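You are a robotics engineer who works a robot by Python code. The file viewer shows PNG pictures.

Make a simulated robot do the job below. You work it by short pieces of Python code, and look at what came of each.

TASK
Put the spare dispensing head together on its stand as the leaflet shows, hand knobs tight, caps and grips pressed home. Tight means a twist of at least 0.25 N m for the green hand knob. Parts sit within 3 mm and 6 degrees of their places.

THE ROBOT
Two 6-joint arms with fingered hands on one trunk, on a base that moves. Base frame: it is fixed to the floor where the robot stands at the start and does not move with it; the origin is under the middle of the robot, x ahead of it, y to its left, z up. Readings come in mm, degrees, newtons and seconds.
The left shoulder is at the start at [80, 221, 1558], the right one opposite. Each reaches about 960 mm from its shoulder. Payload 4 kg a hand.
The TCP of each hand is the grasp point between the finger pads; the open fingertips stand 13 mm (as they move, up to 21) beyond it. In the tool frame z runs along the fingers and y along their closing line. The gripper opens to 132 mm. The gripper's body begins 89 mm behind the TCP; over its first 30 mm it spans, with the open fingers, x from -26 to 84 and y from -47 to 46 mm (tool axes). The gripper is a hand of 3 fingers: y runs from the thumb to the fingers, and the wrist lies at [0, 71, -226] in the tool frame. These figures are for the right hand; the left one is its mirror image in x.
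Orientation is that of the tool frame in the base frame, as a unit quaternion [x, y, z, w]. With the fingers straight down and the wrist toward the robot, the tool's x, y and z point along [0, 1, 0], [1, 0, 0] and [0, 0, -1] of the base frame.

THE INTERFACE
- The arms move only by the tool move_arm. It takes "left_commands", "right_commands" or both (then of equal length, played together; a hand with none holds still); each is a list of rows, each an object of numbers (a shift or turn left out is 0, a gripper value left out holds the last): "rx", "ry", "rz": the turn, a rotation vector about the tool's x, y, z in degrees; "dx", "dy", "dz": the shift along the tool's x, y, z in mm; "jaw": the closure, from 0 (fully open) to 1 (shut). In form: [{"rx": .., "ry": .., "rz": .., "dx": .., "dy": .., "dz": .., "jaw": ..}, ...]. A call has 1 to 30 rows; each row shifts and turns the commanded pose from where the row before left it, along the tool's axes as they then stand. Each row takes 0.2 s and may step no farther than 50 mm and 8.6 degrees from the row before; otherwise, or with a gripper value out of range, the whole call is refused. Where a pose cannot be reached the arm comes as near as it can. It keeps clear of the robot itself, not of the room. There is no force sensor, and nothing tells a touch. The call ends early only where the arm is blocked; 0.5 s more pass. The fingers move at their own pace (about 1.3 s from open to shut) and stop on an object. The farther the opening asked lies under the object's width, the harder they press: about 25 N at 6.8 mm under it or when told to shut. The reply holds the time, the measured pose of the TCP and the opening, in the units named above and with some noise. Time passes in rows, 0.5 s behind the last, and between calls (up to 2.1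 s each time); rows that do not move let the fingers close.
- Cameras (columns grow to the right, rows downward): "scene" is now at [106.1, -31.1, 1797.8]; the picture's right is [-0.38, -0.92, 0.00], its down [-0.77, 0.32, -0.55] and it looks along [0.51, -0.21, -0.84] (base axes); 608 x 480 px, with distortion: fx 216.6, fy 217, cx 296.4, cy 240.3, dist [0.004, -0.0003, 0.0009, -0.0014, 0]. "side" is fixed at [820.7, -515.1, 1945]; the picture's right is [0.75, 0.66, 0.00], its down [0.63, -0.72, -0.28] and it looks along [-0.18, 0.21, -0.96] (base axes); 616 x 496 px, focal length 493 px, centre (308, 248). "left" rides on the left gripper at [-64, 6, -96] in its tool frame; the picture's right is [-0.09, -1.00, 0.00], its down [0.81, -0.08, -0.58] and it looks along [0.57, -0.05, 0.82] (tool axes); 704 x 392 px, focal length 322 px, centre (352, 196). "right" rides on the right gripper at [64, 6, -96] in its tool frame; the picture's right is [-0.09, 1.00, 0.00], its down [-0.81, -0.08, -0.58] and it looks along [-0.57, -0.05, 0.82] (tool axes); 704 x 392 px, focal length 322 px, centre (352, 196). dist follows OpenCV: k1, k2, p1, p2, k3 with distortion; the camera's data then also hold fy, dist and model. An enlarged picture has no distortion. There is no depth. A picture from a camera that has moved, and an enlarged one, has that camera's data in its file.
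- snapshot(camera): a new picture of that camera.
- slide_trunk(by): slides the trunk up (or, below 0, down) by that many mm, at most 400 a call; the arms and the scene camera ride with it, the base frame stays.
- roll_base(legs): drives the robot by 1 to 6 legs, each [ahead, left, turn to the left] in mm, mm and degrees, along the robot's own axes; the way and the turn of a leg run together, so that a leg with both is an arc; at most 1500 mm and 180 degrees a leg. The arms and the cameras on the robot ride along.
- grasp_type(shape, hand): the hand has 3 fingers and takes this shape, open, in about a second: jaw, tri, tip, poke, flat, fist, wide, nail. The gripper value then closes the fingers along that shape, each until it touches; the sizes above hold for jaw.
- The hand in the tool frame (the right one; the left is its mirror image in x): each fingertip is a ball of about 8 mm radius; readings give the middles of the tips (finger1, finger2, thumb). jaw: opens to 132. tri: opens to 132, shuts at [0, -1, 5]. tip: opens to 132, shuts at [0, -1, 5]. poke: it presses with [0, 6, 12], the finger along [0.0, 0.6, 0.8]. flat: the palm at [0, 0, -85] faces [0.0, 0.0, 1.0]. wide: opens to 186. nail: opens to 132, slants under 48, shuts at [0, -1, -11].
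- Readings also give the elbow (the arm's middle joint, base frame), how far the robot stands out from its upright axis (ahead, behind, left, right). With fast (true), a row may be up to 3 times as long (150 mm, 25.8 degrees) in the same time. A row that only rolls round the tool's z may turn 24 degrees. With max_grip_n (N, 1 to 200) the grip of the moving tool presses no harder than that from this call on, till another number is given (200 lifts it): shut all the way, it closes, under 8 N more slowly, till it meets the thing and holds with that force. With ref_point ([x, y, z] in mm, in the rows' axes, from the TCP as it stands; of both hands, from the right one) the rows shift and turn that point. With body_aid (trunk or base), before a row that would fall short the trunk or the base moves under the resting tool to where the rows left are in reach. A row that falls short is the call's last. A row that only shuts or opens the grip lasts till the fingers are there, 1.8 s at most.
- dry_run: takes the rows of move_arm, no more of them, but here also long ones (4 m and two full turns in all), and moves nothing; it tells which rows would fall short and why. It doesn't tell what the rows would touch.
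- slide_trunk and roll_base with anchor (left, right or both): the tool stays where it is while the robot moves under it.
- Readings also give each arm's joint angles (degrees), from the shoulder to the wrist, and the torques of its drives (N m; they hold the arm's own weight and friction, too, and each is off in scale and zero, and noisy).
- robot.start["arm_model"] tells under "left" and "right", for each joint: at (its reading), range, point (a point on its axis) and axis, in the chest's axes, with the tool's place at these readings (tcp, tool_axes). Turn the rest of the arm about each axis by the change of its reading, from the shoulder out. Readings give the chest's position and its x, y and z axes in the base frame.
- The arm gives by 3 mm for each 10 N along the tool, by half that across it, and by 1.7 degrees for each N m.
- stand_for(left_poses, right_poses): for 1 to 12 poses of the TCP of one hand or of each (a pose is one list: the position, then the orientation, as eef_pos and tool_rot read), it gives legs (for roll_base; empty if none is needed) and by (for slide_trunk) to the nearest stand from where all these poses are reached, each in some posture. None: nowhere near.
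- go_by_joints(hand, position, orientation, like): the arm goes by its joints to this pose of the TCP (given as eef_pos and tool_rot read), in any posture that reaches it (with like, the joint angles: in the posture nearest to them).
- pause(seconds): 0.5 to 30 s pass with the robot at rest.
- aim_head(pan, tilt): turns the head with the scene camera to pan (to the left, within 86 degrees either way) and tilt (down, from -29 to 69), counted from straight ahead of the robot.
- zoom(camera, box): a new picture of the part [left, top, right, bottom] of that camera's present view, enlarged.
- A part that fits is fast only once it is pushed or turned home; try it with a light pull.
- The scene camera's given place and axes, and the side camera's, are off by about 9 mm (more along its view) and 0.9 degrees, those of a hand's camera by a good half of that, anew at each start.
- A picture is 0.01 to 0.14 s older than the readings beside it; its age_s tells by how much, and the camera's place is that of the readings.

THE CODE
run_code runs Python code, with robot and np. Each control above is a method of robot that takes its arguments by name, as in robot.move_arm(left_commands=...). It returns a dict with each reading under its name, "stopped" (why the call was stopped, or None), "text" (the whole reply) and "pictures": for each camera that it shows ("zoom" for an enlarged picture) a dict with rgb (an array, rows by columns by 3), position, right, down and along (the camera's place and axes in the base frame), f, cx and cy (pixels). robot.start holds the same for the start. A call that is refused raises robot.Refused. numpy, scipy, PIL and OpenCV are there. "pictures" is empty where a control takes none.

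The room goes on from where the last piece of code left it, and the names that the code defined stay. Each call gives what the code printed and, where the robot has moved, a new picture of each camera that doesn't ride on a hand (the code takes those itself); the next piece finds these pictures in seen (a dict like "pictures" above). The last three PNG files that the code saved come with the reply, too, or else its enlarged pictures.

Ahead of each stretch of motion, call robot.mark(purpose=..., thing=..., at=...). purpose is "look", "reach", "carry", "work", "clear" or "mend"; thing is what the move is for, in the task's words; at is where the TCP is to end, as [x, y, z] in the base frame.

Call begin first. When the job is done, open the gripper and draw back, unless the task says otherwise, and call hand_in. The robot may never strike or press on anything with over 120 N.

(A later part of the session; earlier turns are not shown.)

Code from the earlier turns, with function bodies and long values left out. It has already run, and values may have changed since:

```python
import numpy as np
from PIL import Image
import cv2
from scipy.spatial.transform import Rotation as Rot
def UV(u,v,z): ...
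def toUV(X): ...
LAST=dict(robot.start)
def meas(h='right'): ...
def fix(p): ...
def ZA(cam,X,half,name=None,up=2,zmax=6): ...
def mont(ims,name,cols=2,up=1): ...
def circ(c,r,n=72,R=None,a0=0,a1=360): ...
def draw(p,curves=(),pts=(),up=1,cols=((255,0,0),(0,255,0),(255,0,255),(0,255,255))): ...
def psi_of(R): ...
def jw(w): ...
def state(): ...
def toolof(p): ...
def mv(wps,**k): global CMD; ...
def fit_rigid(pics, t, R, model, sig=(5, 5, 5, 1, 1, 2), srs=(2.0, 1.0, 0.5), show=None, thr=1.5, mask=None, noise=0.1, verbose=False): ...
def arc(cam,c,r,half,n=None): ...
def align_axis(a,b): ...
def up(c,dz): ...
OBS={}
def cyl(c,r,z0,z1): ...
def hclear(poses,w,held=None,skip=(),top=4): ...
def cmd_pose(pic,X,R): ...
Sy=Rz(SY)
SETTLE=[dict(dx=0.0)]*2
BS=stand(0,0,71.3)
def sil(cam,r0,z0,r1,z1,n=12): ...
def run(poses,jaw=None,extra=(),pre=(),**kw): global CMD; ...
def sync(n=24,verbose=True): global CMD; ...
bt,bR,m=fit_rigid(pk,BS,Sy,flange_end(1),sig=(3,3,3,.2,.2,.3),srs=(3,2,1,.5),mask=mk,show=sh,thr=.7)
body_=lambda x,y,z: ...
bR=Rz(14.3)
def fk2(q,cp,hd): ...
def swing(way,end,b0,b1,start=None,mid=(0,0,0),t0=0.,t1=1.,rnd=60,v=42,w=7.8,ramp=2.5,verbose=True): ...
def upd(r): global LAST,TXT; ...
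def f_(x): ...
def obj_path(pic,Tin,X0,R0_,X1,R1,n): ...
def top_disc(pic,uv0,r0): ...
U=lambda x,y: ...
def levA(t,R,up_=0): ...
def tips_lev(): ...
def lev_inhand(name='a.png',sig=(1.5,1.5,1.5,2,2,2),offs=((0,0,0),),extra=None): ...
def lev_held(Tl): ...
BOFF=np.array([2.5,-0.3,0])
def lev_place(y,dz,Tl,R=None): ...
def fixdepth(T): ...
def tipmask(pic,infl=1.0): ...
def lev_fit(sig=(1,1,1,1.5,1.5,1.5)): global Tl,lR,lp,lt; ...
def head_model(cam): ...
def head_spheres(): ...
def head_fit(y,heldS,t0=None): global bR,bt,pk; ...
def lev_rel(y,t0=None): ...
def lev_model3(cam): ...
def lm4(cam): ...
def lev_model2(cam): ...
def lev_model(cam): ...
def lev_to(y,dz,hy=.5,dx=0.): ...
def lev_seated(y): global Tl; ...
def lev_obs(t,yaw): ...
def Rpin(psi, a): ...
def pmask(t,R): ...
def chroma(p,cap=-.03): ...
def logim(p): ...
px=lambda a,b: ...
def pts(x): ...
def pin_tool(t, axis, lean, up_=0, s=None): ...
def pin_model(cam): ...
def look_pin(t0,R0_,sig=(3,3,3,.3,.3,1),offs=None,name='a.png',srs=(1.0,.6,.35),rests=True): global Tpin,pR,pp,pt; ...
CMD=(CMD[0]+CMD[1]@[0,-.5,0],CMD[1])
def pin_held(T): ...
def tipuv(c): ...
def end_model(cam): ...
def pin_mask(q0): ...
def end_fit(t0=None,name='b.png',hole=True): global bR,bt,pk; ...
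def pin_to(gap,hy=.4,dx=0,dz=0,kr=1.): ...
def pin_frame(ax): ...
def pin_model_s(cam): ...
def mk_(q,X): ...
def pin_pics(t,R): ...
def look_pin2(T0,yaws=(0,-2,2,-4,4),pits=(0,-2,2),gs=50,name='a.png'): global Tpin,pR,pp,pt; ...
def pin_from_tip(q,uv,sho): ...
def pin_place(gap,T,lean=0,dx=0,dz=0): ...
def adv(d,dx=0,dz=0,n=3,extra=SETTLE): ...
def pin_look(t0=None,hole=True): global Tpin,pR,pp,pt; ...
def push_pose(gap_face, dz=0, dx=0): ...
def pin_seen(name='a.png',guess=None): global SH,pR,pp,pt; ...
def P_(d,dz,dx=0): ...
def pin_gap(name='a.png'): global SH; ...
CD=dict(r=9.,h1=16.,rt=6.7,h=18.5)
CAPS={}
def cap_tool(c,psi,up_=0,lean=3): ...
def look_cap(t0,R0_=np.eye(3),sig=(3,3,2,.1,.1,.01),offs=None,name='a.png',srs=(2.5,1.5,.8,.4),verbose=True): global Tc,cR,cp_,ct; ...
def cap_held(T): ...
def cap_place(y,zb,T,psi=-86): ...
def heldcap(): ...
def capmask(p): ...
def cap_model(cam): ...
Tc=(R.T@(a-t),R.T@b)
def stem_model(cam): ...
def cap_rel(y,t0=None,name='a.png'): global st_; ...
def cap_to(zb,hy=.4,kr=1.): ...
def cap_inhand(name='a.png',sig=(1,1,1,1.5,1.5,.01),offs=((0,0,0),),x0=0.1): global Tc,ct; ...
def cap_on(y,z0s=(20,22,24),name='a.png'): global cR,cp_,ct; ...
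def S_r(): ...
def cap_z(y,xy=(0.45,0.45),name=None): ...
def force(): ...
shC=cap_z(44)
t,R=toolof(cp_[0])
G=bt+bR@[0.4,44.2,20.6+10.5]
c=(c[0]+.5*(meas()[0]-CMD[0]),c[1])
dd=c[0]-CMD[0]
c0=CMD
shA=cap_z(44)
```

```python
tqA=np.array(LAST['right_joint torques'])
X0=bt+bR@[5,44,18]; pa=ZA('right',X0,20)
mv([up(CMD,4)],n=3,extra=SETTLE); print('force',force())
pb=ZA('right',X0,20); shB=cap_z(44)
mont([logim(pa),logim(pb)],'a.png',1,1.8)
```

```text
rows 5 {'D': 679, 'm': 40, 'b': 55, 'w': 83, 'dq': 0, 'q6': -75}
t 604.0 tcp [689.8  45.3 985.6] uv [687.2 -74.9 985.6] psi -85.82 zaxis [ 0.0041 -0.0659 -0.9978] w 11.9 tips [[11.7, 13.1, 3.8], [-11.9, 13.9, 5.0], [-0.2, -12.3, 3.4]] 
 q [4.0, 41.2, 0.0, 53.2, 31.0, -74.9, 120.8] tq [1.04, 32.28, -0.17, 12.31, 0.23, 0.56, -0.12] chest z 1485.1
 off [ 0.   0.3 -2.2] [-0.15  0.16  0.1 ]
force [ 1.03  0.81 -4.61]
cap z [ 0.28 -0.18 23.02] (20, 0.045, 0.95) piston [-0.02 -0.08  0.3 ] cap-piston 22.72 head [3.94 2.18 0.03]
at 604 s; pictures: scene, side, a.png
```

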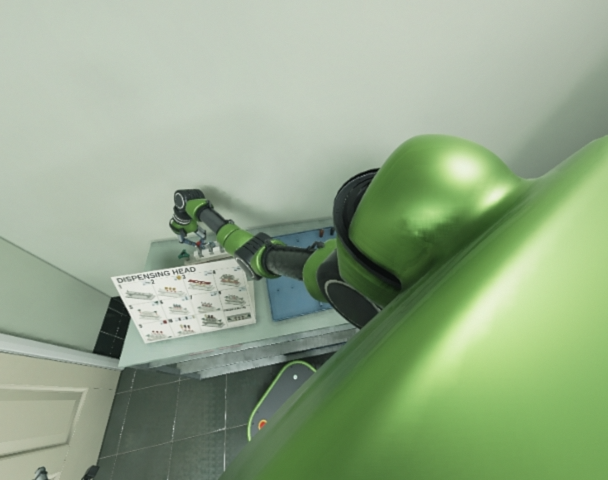

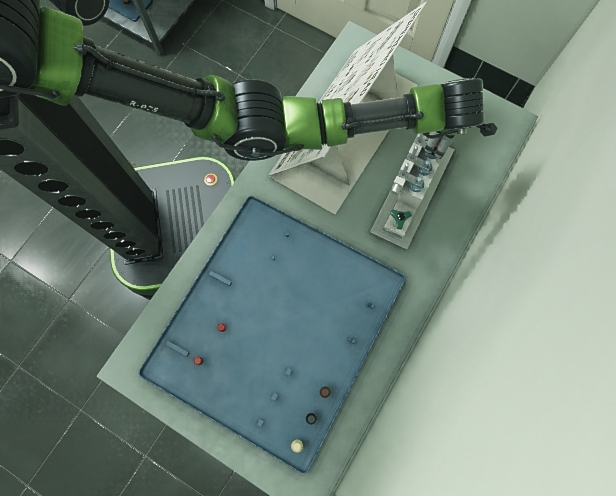

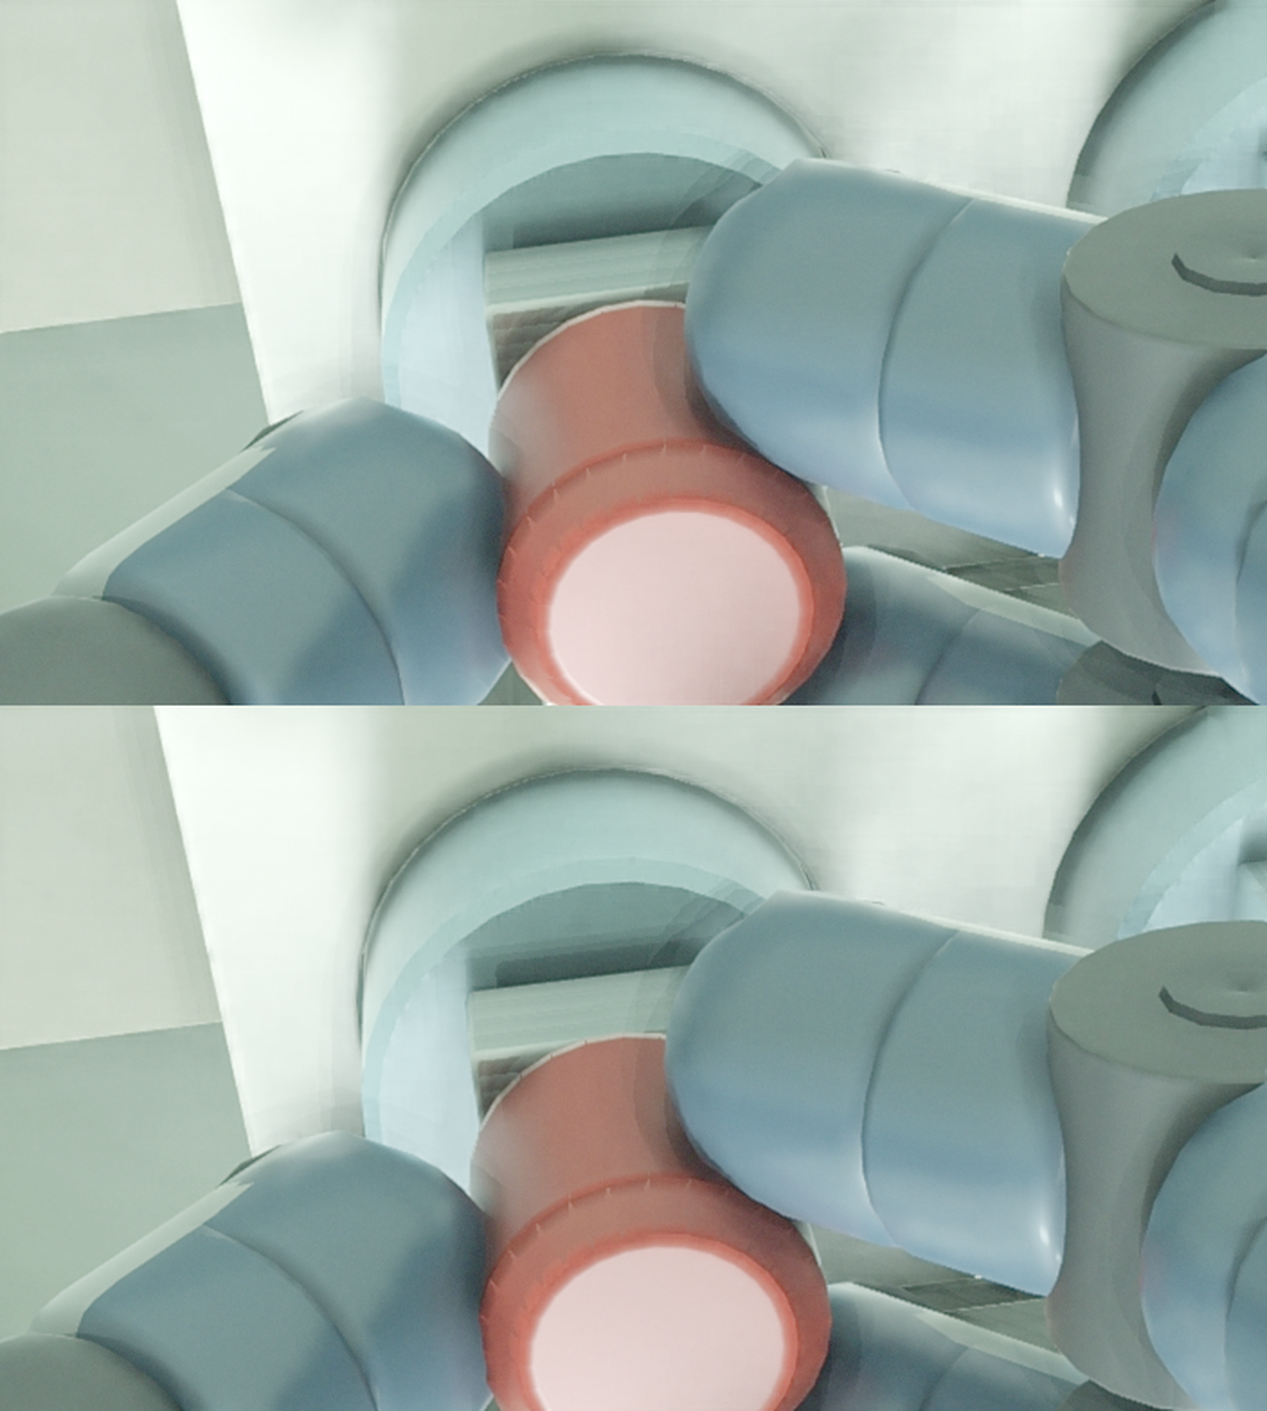

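```python
mv([up(CMD,-3.8)],n=2,extra=[dict(dx=0.)])
robot.mark(purpose='clear',thing='first red cap',at=[float(x) for x in CMD[0]+[0,0,70]])
upd(robot.move_arm(right_commands=[dict(jaw=jw(21))])); state(); print('force',force())
pc_=ZA('right',X0,20); shB=cap_z(44); e0=cap_on(44,z0s=(20.5,),name='b.png')
mont([logim(pa),logim(pc_)],'a.png',2,1)
```

```text
rows 3 {'D': 679, 'm': 41, 'b': 55, 'w': 83, 'dq': 0, 'q6': -74}
t 604.9 tcp [691.1  45.1 984.3] uv [688.5 -75.4 984.3] psi -85.94 zaxis [ 0.0078 -0.0635 -0.998 ] w 11.9 tips [[11.7, 13.1, 3.8], [-12.5, 12.7, 4.6], [-0.2, -12.3, 3.4]] 
 q [4.0, 41.1, 0.0, 53.2, 31.1, -74.7, 120.6] tq [0.75, 28.52, -0.15, 11.12, 0.23, 0.24, -0.01] chest z 1485.2
 off [1.3 0.1 0.3] [-0.01 -0.05 -0.  ]
t 606.1 tcp [691.   44.8 984.5] uv [688.3 -75.6 984.5] psi -85.83 zaxis [ 0.0099 -0.0632 -0.998 ] w 21.2 tips [[11.9, 18.1, 4.1], [-11.9, 17.8, 4.8], [0.1, -19.0, 3.5]] 
 q [4.0, 41.1, 0.0, 53.2, 31.1, -74.7, 120.7] tq [0.23, 27.99, -0.08, 10.32, 0.16, 0.28, -0.02] chest z 1485.1
force [0.01 0.1  0.85]
cap z [ 0.16 -0.68 19.6 ] (50, 0.032, 0.94) piston [-0.1  -0.39 -1.39] cap-piston 20.99 head [ 4.75 -0.21  0.65]
head [ 4.75 -0.21  0.65] cap bottom [ 1.08 -0.75 21.65] tilt [0.12 0.  ] (107, 0.042, 0.93)
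 tips over the cap top [[10.3, -15.5, -6.9], [-13.5, -15.1, -7.5], [-1.3, 21.7, -8.5]]
at 606 s; pictures: scene, side, b.png, a.png
```

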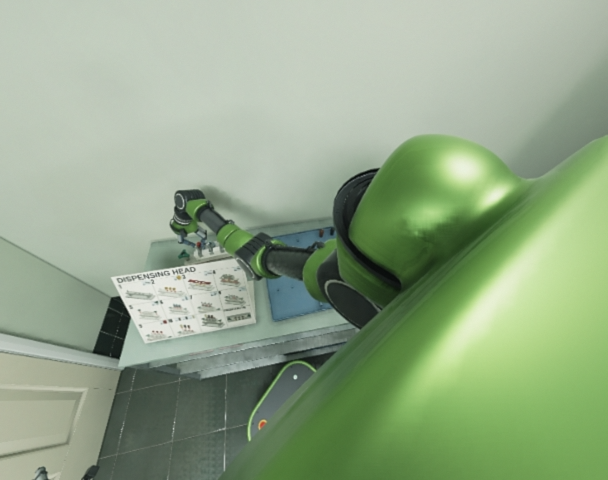

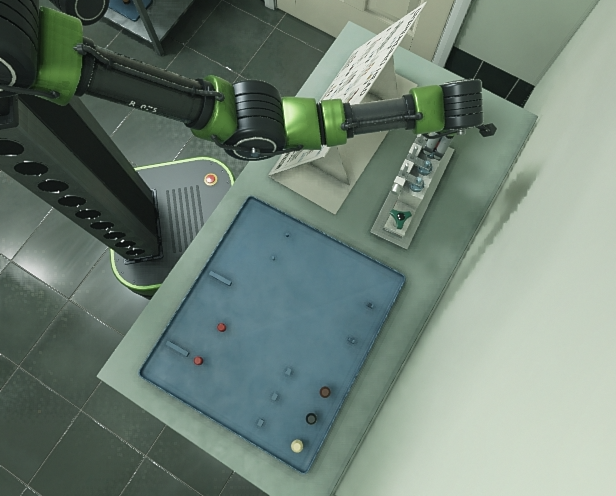

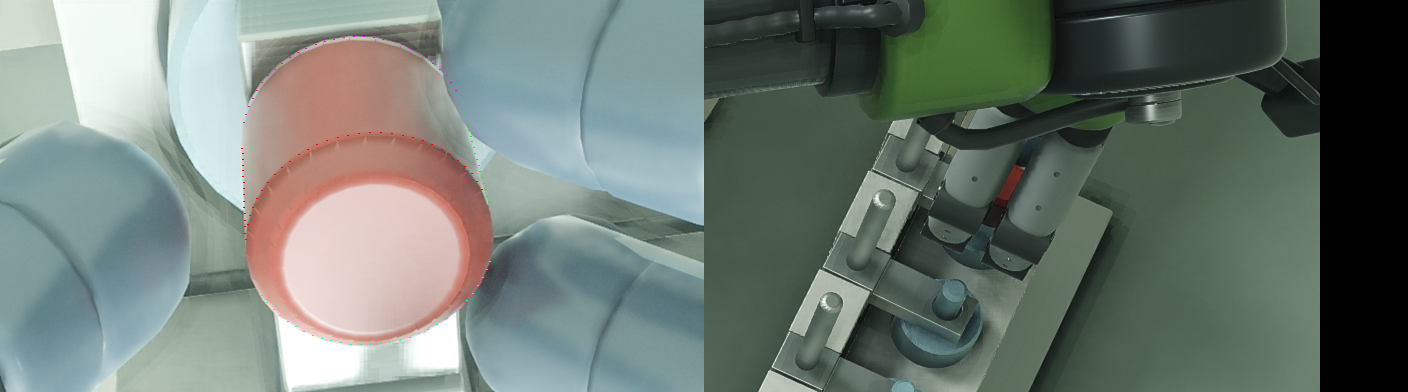

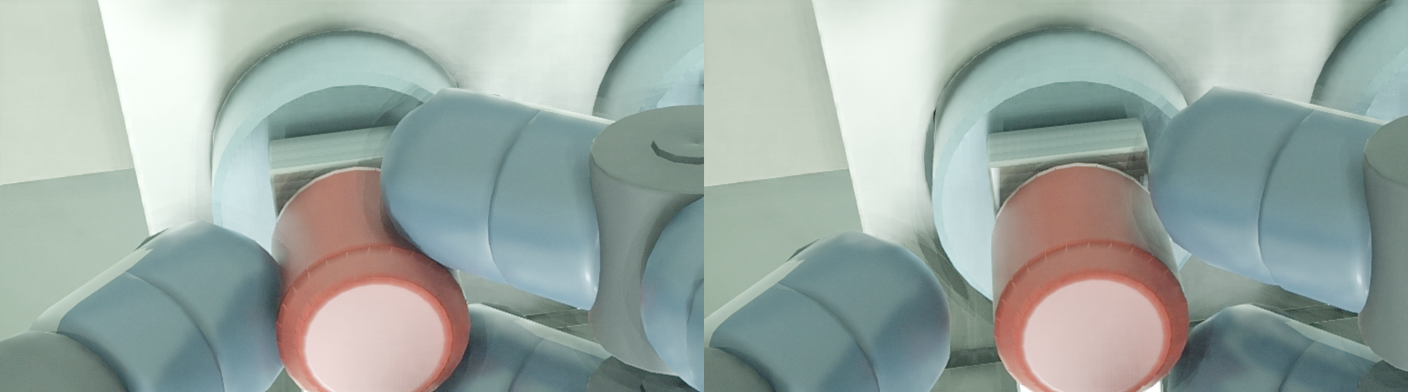

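```python
sync(40)
OBS['cL']=[cyl(body_(0,44,0)+Sy@BOFF,9,BS[2]+20,BS[2]+39.5)]
_hs=head_spheres; CAPD=[44]
def head_spheres(): return _hs()+[[*(bt+bR@[0,y,z]),10] for y in CAPD for z in(25,33)]
CG=9.6
# offset of the hand's frame against the side camera's places, from the first cap
COFF=np.array([2.6,2.5,-1.0])
hov=cap_tool(CAPS['cap2']+COFF,-106,20)
poses,qs=swing([CMD[0]+[0,0,80],UV(700,-220,1060),UV(640,-440,1000),hov[0]+[0,0,35]],hov,-1,-1,mid=(0,0,0),t0=.1,t1=.95,rnd=60,v=40,ramp=2.5)
print(hclear(poses,21), hclear(poses[3:],24)); print([(toUV(p).round().tolist(),round(psi_of(R)),round(np.degrees(np.arccos(-R[2,2])))) for p,R in poses[:4]+poses[-4:]])
```

```text
sync n 40 rms 0.97 drift [ 0.06 -0.35  0.2 ] [-0.11  0.04  0.01] meas-cmd [ 1.15  0.12  0.3   0.12 -0.21  0.11]
rows 22 margin 12 board,wall [47. 85.] max dq [ 6.  5. 12.  0.  2.  3.] J6 near 0 [-74.1 -74.1] qmax 117.0
[('cL', 2.1), ('cap2', 4.1), ('pL', 5.5), ('lL', 9.1)] [('cap2', 5.0), ('tray', 19.3), ('lM', 32.7), ('lR', 34.1)]
[([687.0, -75.0, 987.0], -86, 3), ([687.0, -76.0, 1001.0], -86, 4), ([687.0, -76.0, 1035.0], -86, 11), ([689.0, -100.0, 1062.0], -86, 18), ([506.0, -604.0, 910.0], -102, 9), ([485.0, -630.0, 891.0], -106, 6), ([483.0, -632.0, 868.0], -106, 4), ([483.0, -632.0, 860.0], -106, 3)]
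at 606 s; pictures: scene, side
```

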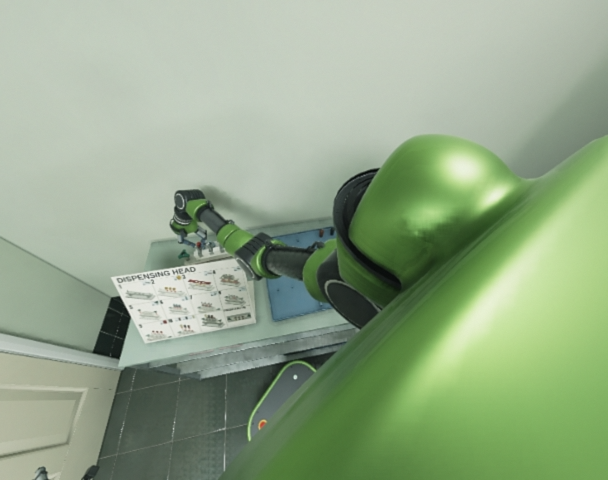

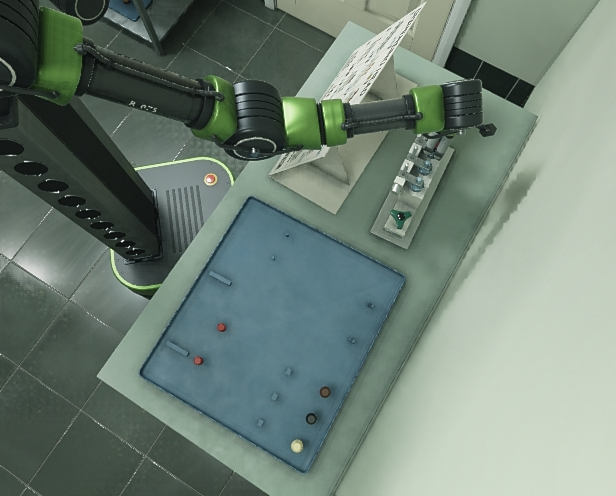

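```python
robot.mark(purpose='reach',thing='second red cap',at=[float(x) for x in cap_tool(CAPS['cap2']+COFF,-106)[0]])
run(poses,jaw=[jw(21)]*2+[jw(24.5)]*(len(poses)-2),extra=SETTLE)
sync(40)
def find_cap(k):
    return look_cap(CAPS[k]+[3,1,-1.5],offs=[(x,y,0) for x in(-2.5,0,2.5) for y in(-2.5,0,2.5)],srs=(1.5,.8,.4))
sh=find_cap('cap2')
g=cmd_pose(cp_[0],*cap_tool(ct,-106,0.3)); h=meas()[0]-CMD[0]; g=(g[0]+.5*h,g[1]); print((g[0]-CMD[0]).round(1))
```

```text
rows 24 {'D': 673, 'm': 12, 'b': 47, 'w': 85, 'dq': 12, 'q6': -103}
t 611.5 tcp [ 586.1 -539.5  859.6] uv [ 483.7 -632.9  859.6] psi -105.83 zaxis [-0.0026 -0.0499 -0.9987] w 25.6 tips [[11.5, 20.2, 5.2], [-11.7, 19.8, 4.1], [-0.4, -21.2, 4.2]] 
 q [75.5, -9.5, 0.0, 102.4, 36.2, -102.9, 77.2] tq [-0.36, 8.0, -0.06, 9.12, 0.23, 0.08, 0.04] chest z 1486.1
 off [ 0.7 -0.9 -0.8] [ 0.12 -0.16  0.17]
sync n 40 rms 0.98 drift [ 0.25  0.39 -0.34] [ 0.13 -0.03  0.08] meas-cmd [ 0.41 -1.28 -0.42 -0.01 -0.13  0.09]
cap [ 585.82 -543.17  825.68] axis [0.003 0.001 1.   ] (103, 0.04, 0.99) grip point in tool [-0.68  3.99 23.31] w 25.6
  tip 0 h 28.5 r 19.5  tip 1 h 29.5 r 18.6  tip 2 h 27.5 r 26.1
[ -0.8  -3.6 -18.7]
at 612 s; pictures: scene, side, a.png
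```

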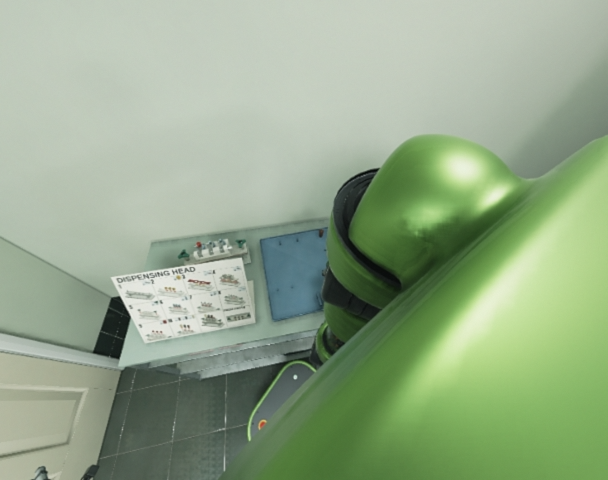

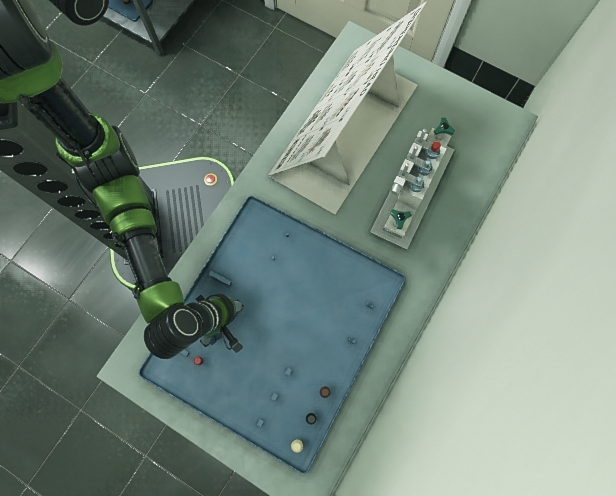

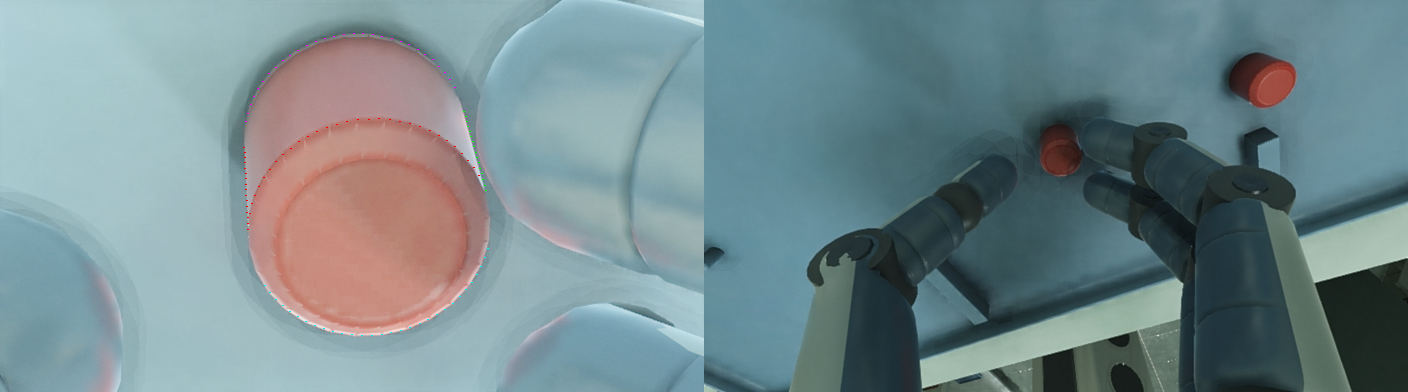

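```python
g=(g[0]+[0,0,0.8],g[1])
dd=g[0]-CMD[0]; c0=CMD
run([(c0[0]+dd*[a,a,b],g[1]) for a,b in((.3,.1),(.8,.35),(1,.65),(1,.9),(1,1))],extra=SETTLE)
sh=look_cap(ct,srs=(1.5,.8,.4))
g=cmd_pose(cp_[0],*cap_tool(ct,-106,1.0)); print((g[0]-CMD[0]).round(2))
```

```text
rows 7 {'D': 526, 'm': 13, 'b': 298, 'w': 290, 'dq': 1, 'q6': -102}
t 613.0 tcp [ 583.8 -542.2  842. ] uv [ 481.  -635.2  842. ] psi -105.82 zaxis [-0.0109 -0.0575 -0.9983] w 25.6 tips [[11.5, 20.2, 5.2], [-11.7, 19.8, 4.1], [-0.4, -21.2, 4.2]] 
 q [75.9, -9.1, 0.0, 99.1, 35.3, -100.9, 75.4] tq [0.53, 7.53, -0.08, 9.16, 0.2, 0.09, -0.03] chest z 1486.1
 off [-1.1 -0.4 -0.1] [-0.29  0.17  0.19]
cap [ 586.75 -542.88  825.13] axis [ 0.003 -0.     1.   ] (122, 0.047, 0.98) grip point in tool [0.45 0.92 5.6 ] w 25.6
  tip 0 h 11.1 r 22.2  tip 1 h 12.1 r 22.4  tip 2 h 9.8 r 22.2
[ 0.51  0.84 -0.24]
at 613 s; pictures: scene, side, a.png
```

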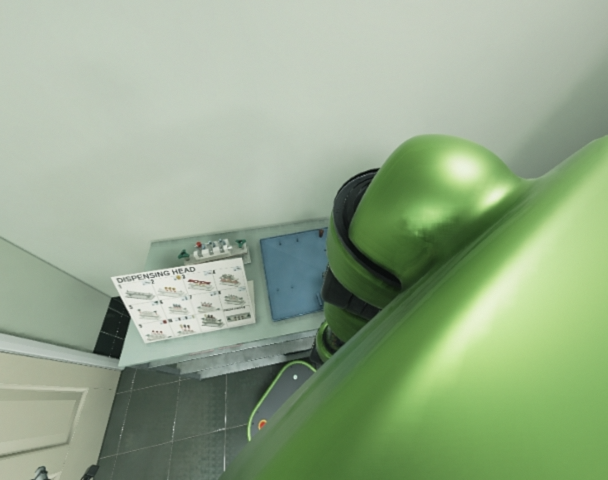

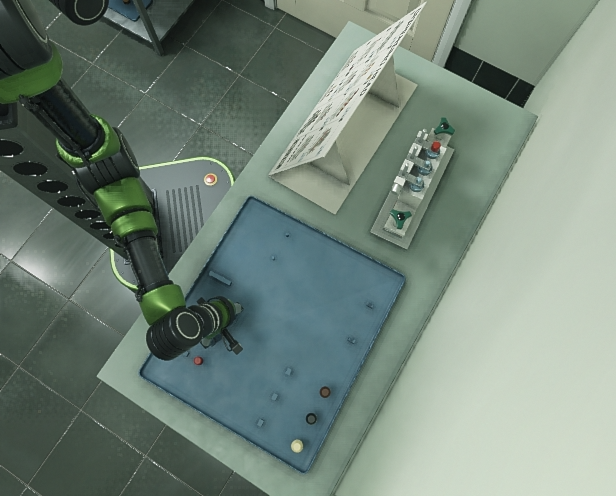

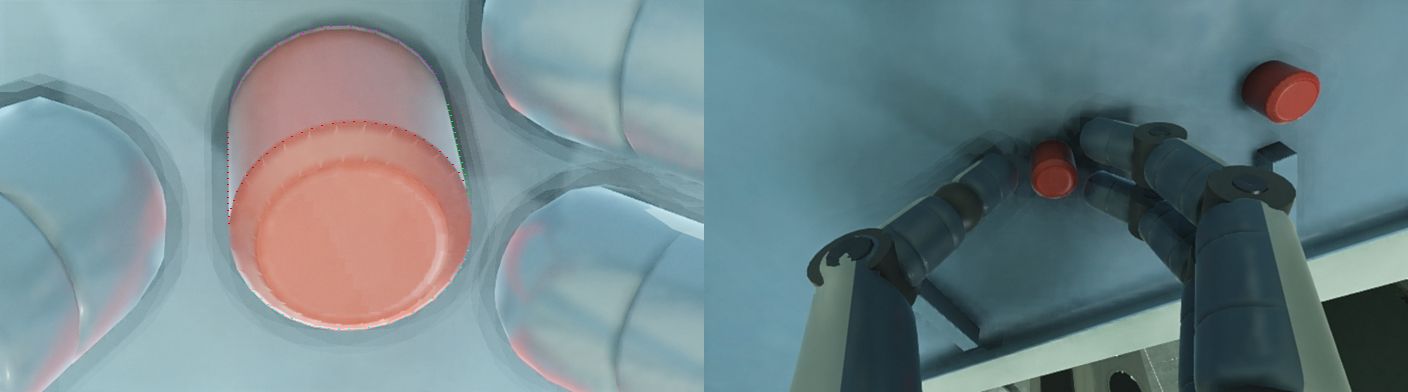

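```python
upd(robot.move_arm(right_commands=[dict(jaw=jw(5))],max_grip_n=6)); state()
sh=cap_inhand(offs=[(0,0,0),(0,1,0),(0,-1,0)])
sync(40); OBS.pop('cap2')
BOFF3=np.array([3.9,0.9,0.3])
def cap_place(y,zb,T,psi=-86):
    R=Rpin(psi,3); R=align_axis(R@T[1][:,2],np.array([0,0,1.]))@R
    return (body_(0,y,zb)+Sy@BOFF3-R@T[0],R)
hov=cap_place(0,43,Tc)
poses,qs=swing([CMD[0]+[0,0,60],UV(640,-440,1000),UV(700,-250,1058),hov[0]+[0,0,50]],hov,-1,-1,mid=(0,0,0),t0=.05,t1=.9,rnd=60,v=36,ramp=3)
print(hclear(poses,12,held=cap_held(Tc)), hclear(poses[3:-3],12,held=cap_held(Tc)))
```

```text
t 614.5 tcp [ 583.7 -542.2  842. ] uv [ 480.9 -635.2  842. ] psi -105.82 zaxis [-0.0109 -0.0575 -0.9983] w 9.9 tips [[11.7, 10.0, 4.3], [-12.5, 15.1, 5.5], [-0.3, -12.1, 3.3]] 
 q [75.9, -9.1, 0.0, 99.1, 35.3, -100.9, 75.4] tq [0.23, 7.54, -0.13, 9.55, 0.21, -0.01, -0.01] chest z 1486.1
cap grip point [0.1  1.6  5.84] (depth fix 2.2) axis [ 0.016 -0.014  1.   ] w 9.9  tip 0 h 12.3 r 14.2  tip 1 h 11.1 r 18.4  tip 2 h 11.6 r 13.8
sync n 40 rms 0.94 drift [-0.05 -0.07 -0.11] [-0.01  0.02 -0.01] meas-cmd [-1.15 -0.32 -0.   -0.28  0.15  0.21]
rows 23 margin 15 board,wall [53. 82.] max dq [ 6.  4. 10.  0.  1.  3.] J6 near 0 [-81. -81.] qmax 118.0
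[('tray', 3.1), ('pM', 5.8), ('cL', 14.6), ('lM', 15.2)] [('lR', 30.5), ('lM', 30.7), ('lL', 48.7), ('pM', 51.9)]
at 614 s; pictures: scene, side, a.png
```

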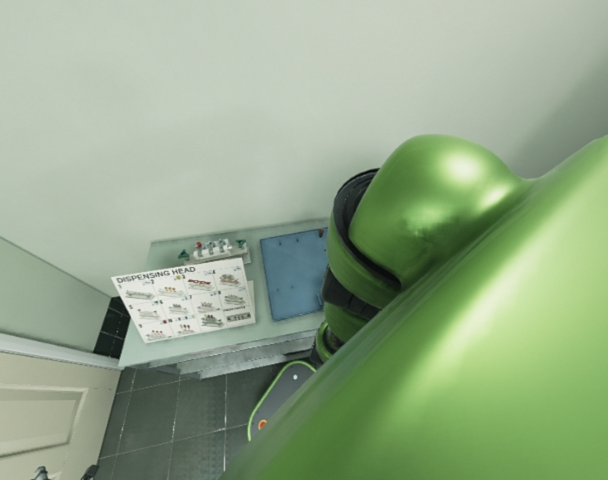

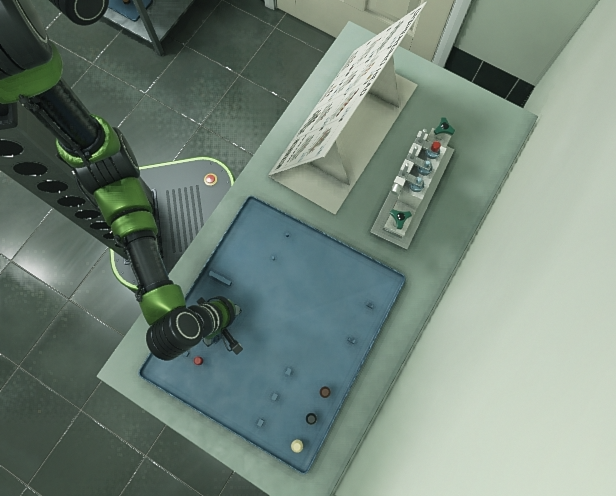

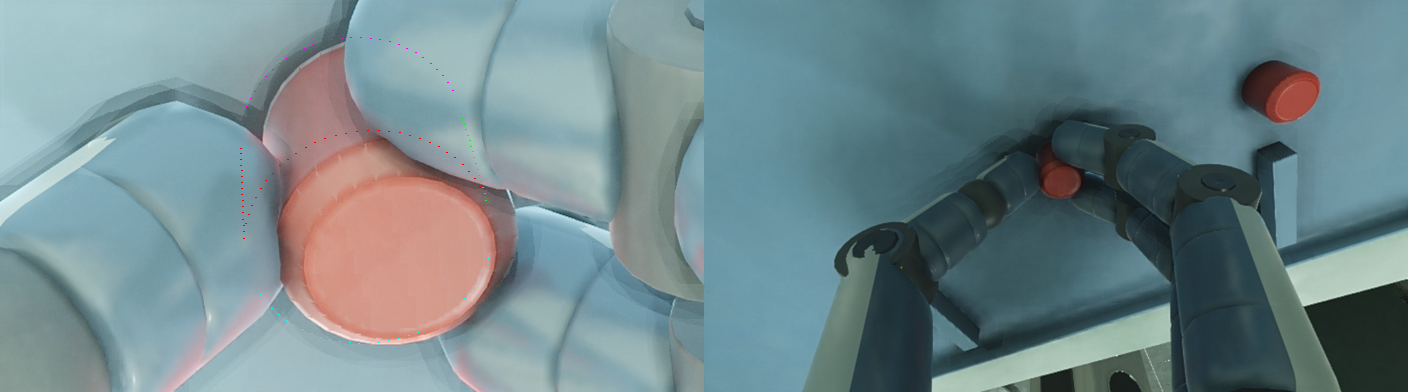

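```python
def cap_model(cam):
    D=CD; return sil(cam,D['r'],1,D['r'],D['h1']-1,16)+[arc(cam,(0,0,.3),D['r'],88,36),arc(cam,(0,0,D['h1']),D['r'],-88,36),arc(cam,(0,0,D['h1']),D['r'],88,36),circ((0,0,18.76),6.75,40)]
def cap_search(name='a.png',xs=(-1.5,0),ys=(-1,1,2.5,4),tilts=(0,-4,4)):
    global Tc,ct,cR,cp_
    p=S_r(); t,R=toolof(p); cp_=[logim(ZA('right',t+R@[0,3,7],15))]; tm=tipmask(cp_[0],infl=.6); best=None
    for x in xs:
        for y in ys:
            for tl in tilts:
                a0=Rot.from_euler('X',tl,degrees=True).as_matrix()@np.array([0,.05,-1.]); M=align_axis(np.array([0,0,1.]),R@a0/np.linalg.norm(a0)); G=t+R@[x,y,6.]
                a,b,m=fit_rigid(cp_,G-M[:,2]*10,M,cap_model,sig=(1.5,1.5,1.5,3,3,.01),srs=(1,.6,.35),mask=tm,thr=.7); sc=m[0]*m[2]/(1+5*m[1])
                if best is None or sc>best[0]: best=(sc,a,b,m)
    _,ct,cR,m=best; Tc=(R.T@(ct-t),R.T@cR); print('cap',m,'grip point',(Tc[0]+Tc[1][:,2]*10).round(2),'axis',cR[:,2].round(3),'bottom z',ct[2].round(1),end='')
    for k,tp in enumerate(LAST['right_fingertips']):
        d=np.array(tp)-Tc[0]; s=d@Tc[1][:,2]; e=d-s*Tc[1][:,2]; print('  tip',k,'h',s.round(1),'r',np.linalg.norm(e).round(1),end='')
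    im=np.asarray(draw(cp_[0],[ct+C@cR.T for C in cap_model(cR.T@(fix(cp_[0])['position']-ct))])); print()
    if name: Image.fromarray(cv2.resize(im,None,fx=2,fy=2,interpolation=cv2.INTER_CUBIC)).save(name)
cap_search()
```

```text
cap (98, 0.043, 0.87) grip point [0.75 3.57 4.19] axis [-0.015 -0.022  1.   ] bottom z 826.2  tip 0 h 10.2 r 12.7  tip 1 h 9.8 r 17.6  tip 2 h 9.7 r 15.7
at 614 s; pictures: a.png
```

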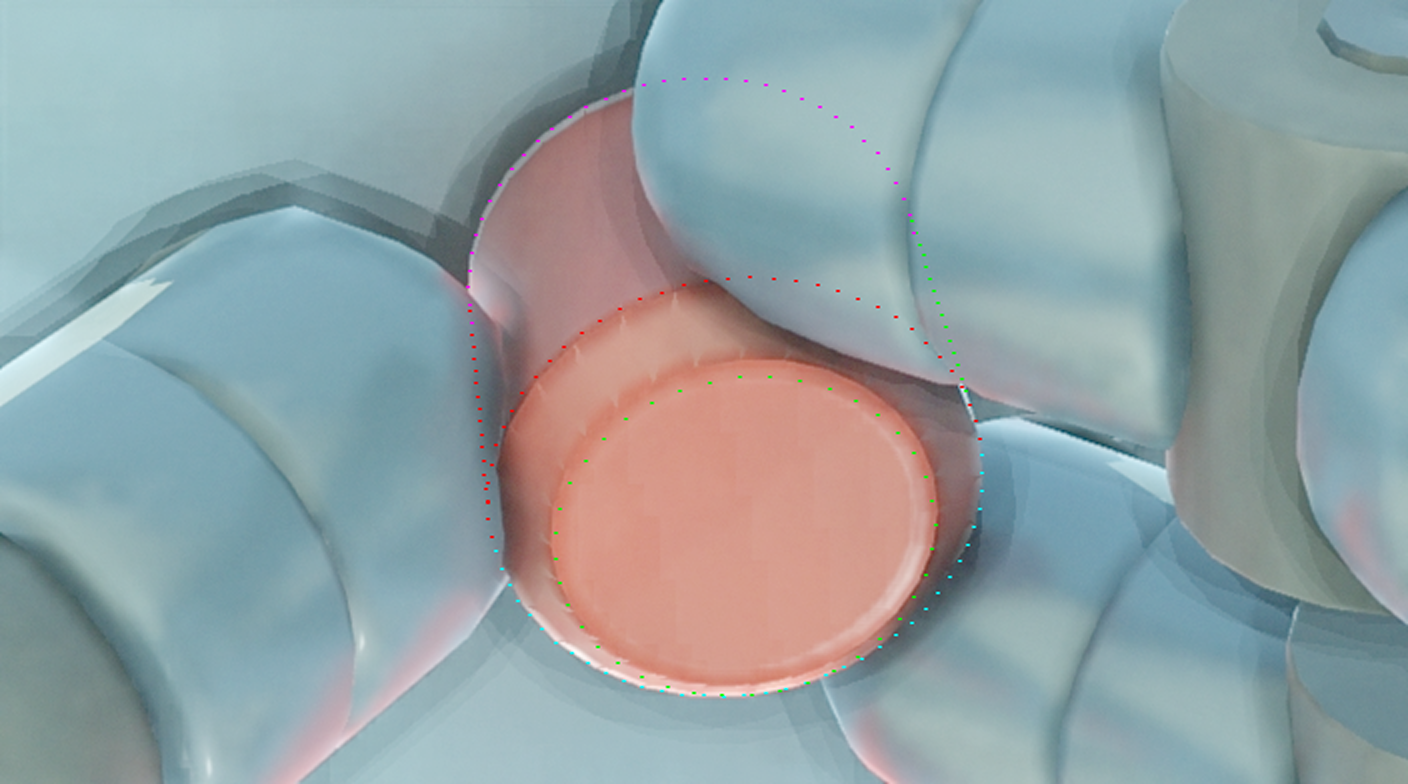

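```python
X0C=-0.15
_ci=cap_inhand
def cap_inhand(name='a.png',sig=(1,1,1,1.5,1.5,.01),offs=((0,0,0),(1,0,0),(-1,0,0),(0,1,0),(0,-1,0)),x0=None): return _ci(name,sig,offs,X0C if x0 is None else x0)
sh=cap_inhand(name=None)
hov=cap_place(0,43,Tc)
poses,qs=swing([CMD[0]+[0,0,60],UV(640,-440,1000),UV(700,-250,1058),hov[0]+[0,0,50]],hov,-1,-1,mid=(0,0,0),t0=.05,t1=.9,rnd=60,v=36,ramp=3)
robot.mark(purpose='carry',thing='second red cap',at=[float(x) for x in cap_place(0,24,Tc)[0]])
run(poses,extra=SETTLE)
sync(40)
d=cap_rel(0,None)
```

```text
cap grip point [-0.15  3.53  5.67] (depth fix 1.8) axis [-0.014 -0.025  1.   ] w 9.9  tip 0 h 11.7 r 13.5  tip 1 h 11.3 r 16.9  tip 2 h 11.1 r 15.8
rows 23 margin 15 board,wall [55. 78.] max dq [ 6.  5. 10.  0.  1.  3.] J6 near 0 [-81.5 -81.5] qmax 118.0
rows 25 {'D': 657, 'm': 15, 'b': 55, 'w': 78, 'dq': 10, 'q6': -100}
t 619.6 tcp [ 702.8    5.7 1003.9] uv [ 693.2 -116.2 1003.9] psi -85.9 zaxis [ 0.0048 -0.088  -0.9961] w 8.4 tips [[12.9, 10.7, 4.5], [-12.2, 14.5, 6.4], [-0.3, -12.1, 3.3]] 
 q [7.1, 37.9, 0.0, 62.3, 30.4, -82.3, 121.6] tq [0.56, 27.16, -0.1, 10.07, 0.22, 0.32, -0.04] chest z 1486.4
 off [ 1.6  0.6 -1.9] [-0.31  0.11  0.03]
sync n 40 rms 0.94 drift [ 0.45  0.04 -0.9 ] [-0.05  0.1  -0.04] meas-cmd [ 1.13  0.6  -0.99 -0.25  0.    0.07]
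cap grip point [-0.15  3.6   7.02] (depth fix 1.3) axis [ 0.022 -0.02   1.   ] w 8.4  tip 0 h 13.3 r 14.7  tip 1 h 11.8 r 16.2  tip 2 h 12.0 r 16.0
head [4.81 0.68 0.76] stem in bore [-0.64 -0.09  0.01] (41, 0.085, 0.83) | cap bottom - stem top [2.18 2.76 4.34] tilt [ 1.13 -0.72]
at 620 s; pictures: scene, side, a.png
```

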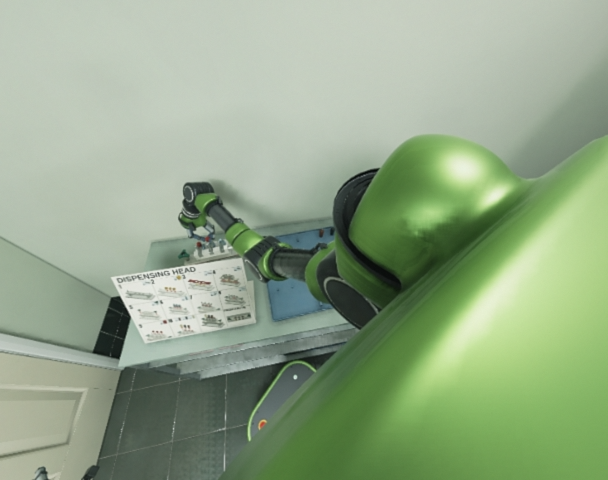

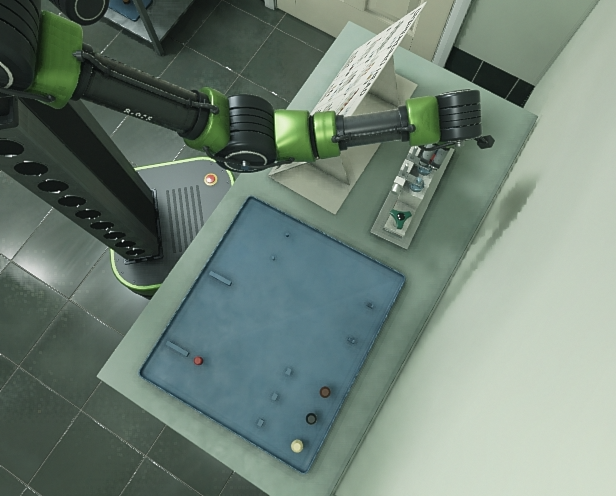

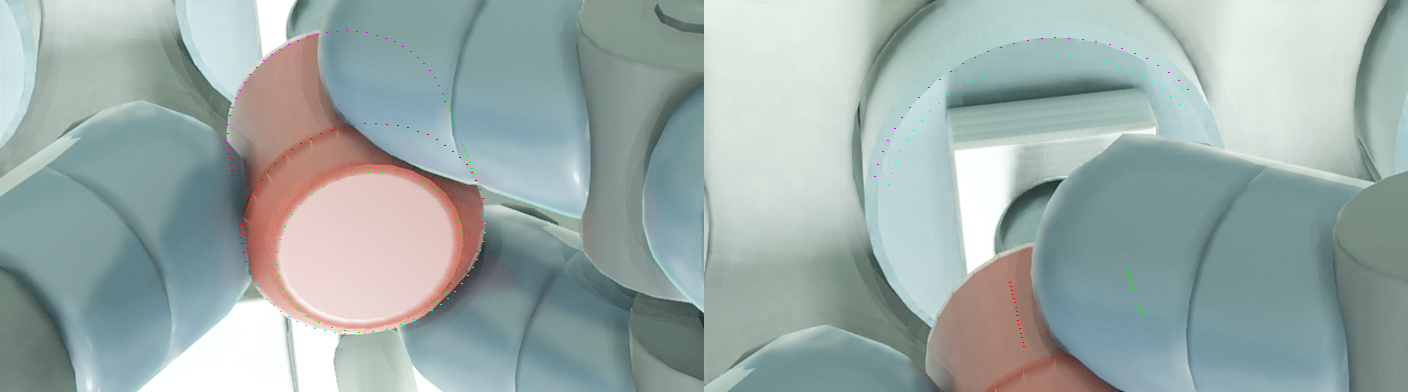

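```python
import inspect
d=cap_rel(0,bt)
```

```text
cap grip point [-0.15  3.6   7.01] (depth fix 1.2) axis [ 0.022 -0.021  1.   ] w 8.4  tip 0 h 13.3 r 14.7  tip 1 h 11.8 r 16.2  tip 2 h 12.0 r 16.0
head [4.81 0.68 0.75] stem in bore [-0.59 -0.22  0.  ] (42, 0.119, 0.64) | cap bottom - stem top [2.13 2.91 4.36] tilt [ 1.14 -0.82]
at 620 s; pictures: a.png
```

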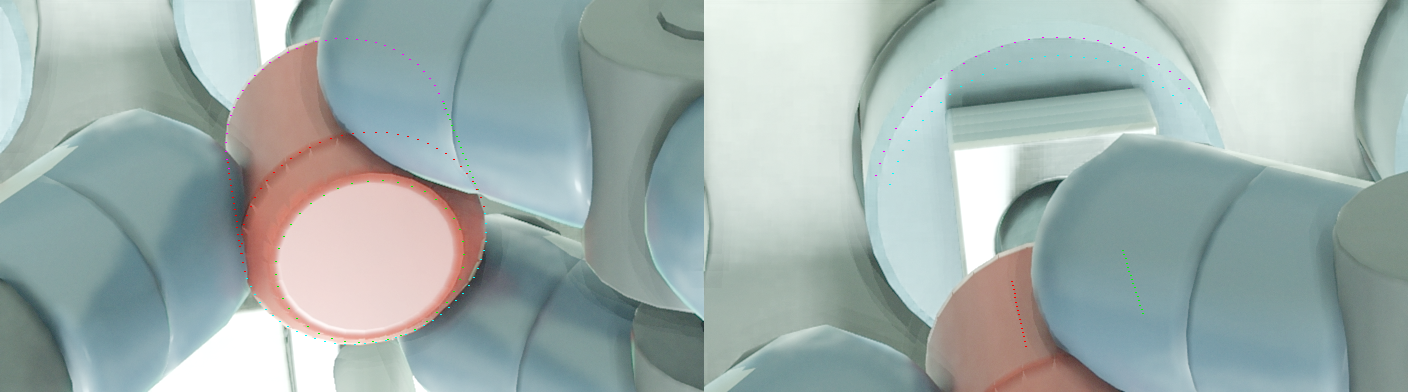

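```python
st_=bt+bR@[0.3,0.1,0]
c=cap_to(37.3); print((c[0]-CMD[0]).round(2))
robot.mark(purpose='carry',thing='red cap onto the middle stem',at=[float(v) for v in c[0]-[0,0,15]])
run([c],extra=SETTLE)
d=cap_rel(0,bt); print((bR.T@(ct-bt)).round(2))
```

```text
[-0.5  -2.4  -2.54]
rows 3 {'D': 651, 'm': 33, 'b': 51, 'w': 81, 'dq': 0, 'q6': -82}
t 621.2 tcp [ 700.9    1.9 1003. ] uv [ 690.6 -119.6 1003. ] psi -85.96 zaxis [ 0.0298 -0.095  -0.995 ] w 8.3 tips [[12.9, 10.7, 4.5], [-12.2, 14.5, 6.4], [-0.3, -12.1, 3.3]] 
 q [6.8, 36.9, 0.0, 63.9, 29.1, -82.2, 121.6] tq [-0.11, 26.0, -0.12, 10.45, 0.11, 0.22, 0.03] chest z 1486.4
 off [-0.3 -0.8  0.6] [-0.14 -0.13  0.15]
cap grip point [-0.15  3.59  7.21] (depth fix 1.3) axis [ 0.019 -0.019  1.   ] w 8.3  tip 0 h 13.8 r 14.6  tip 1 h 11.9 r 16.2  tip 2 h 12.0 r 16.0
head [ 5.39 -1.21 -1.21] stem in bore [-0.59 -0.07  0.  ] (43, 0.101, 0.72) | cap bottom - stem top [ 1.06 -0.55  1.98] tilt [ 0.89 -0.61]
[ 0.47 -0.62 36.98]
at 621 s; pictures: scene, side, a.png
```

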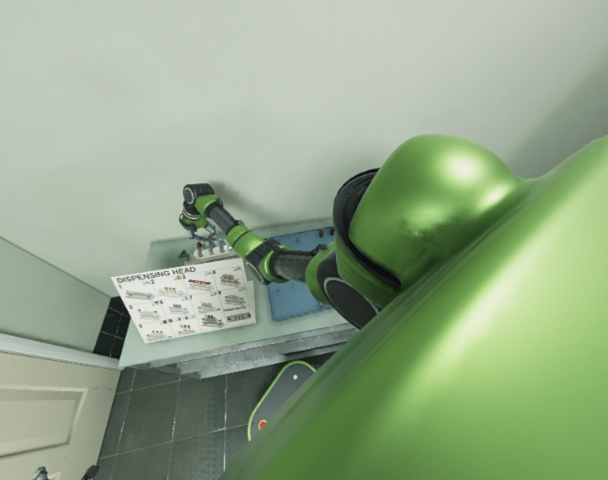

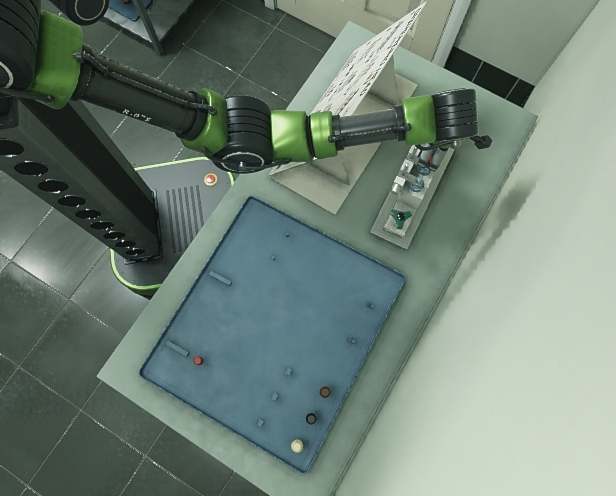

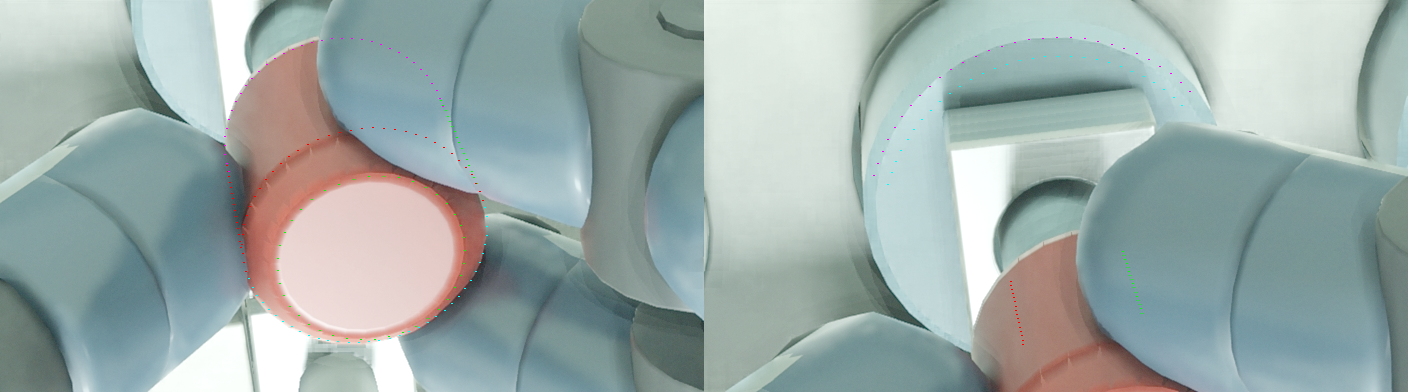

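```python
tqA=np.array(LAST['right_joint torques'])
c1=(CMD[0]+Sy@[0,0.5,-1.0],CMD[1]); c2=(c1[0]+[0,0,-5.5],CMD[1])
run([c1,c2],extra=SETTLE); print('F',force().round(1))
d=cap_rel(0,bt); print((bR.T@(ct-bt)).round(2))
```

```text
rows 4 {'D': 654, 'm': 34, 'b': 49, 'w': 81, 'dq': 1, 'q6': -81}
t 622.2 tcp [700.6   2.2 996.2] uv [ 690.4 -119.3  996.2] psi -85.95 zaxis [ 0.0278 -0.0952 -0.9951] w 8.3 tips [[12.9, 10.7, 4.5], [-12.2, 14.5, 6.4], [-0.3, -12.1, 3.3]] 
 q [6.7, 36.9, 0.0, 62.9, 29.2, -81.4, 121.2] tq [-0.34, 27.29, -0.16, 9.73, 0.09, 0.36, 0.0] chest z 1486.4
 off [-0.4 -1.   0.3] [-0.16 -0.02  0.14]
F [ 0.5 -0.6  0.8]
cap grip point [-0.15  3.7   7.71] (depth fix 1.7) axis [-0.011 -0.013  1.   ] w 8.3  tip 0 h 13.8 r 14.7  tip 1 h 12.6 r 16.0  tip 2 h 12.7 r 16.2
head [ 4.38 -0.3  -0.65] stem in bore [-0.33  0.78 -0.  ] (38, 0.131, 0.66) | cap bottom - stem top [ 1.12 -1.55 -4.01] tilt [-0.69  0.06]
[ 0.79 -0.78 30.99]
at 622 s; pictures: scene, side, a.png
```

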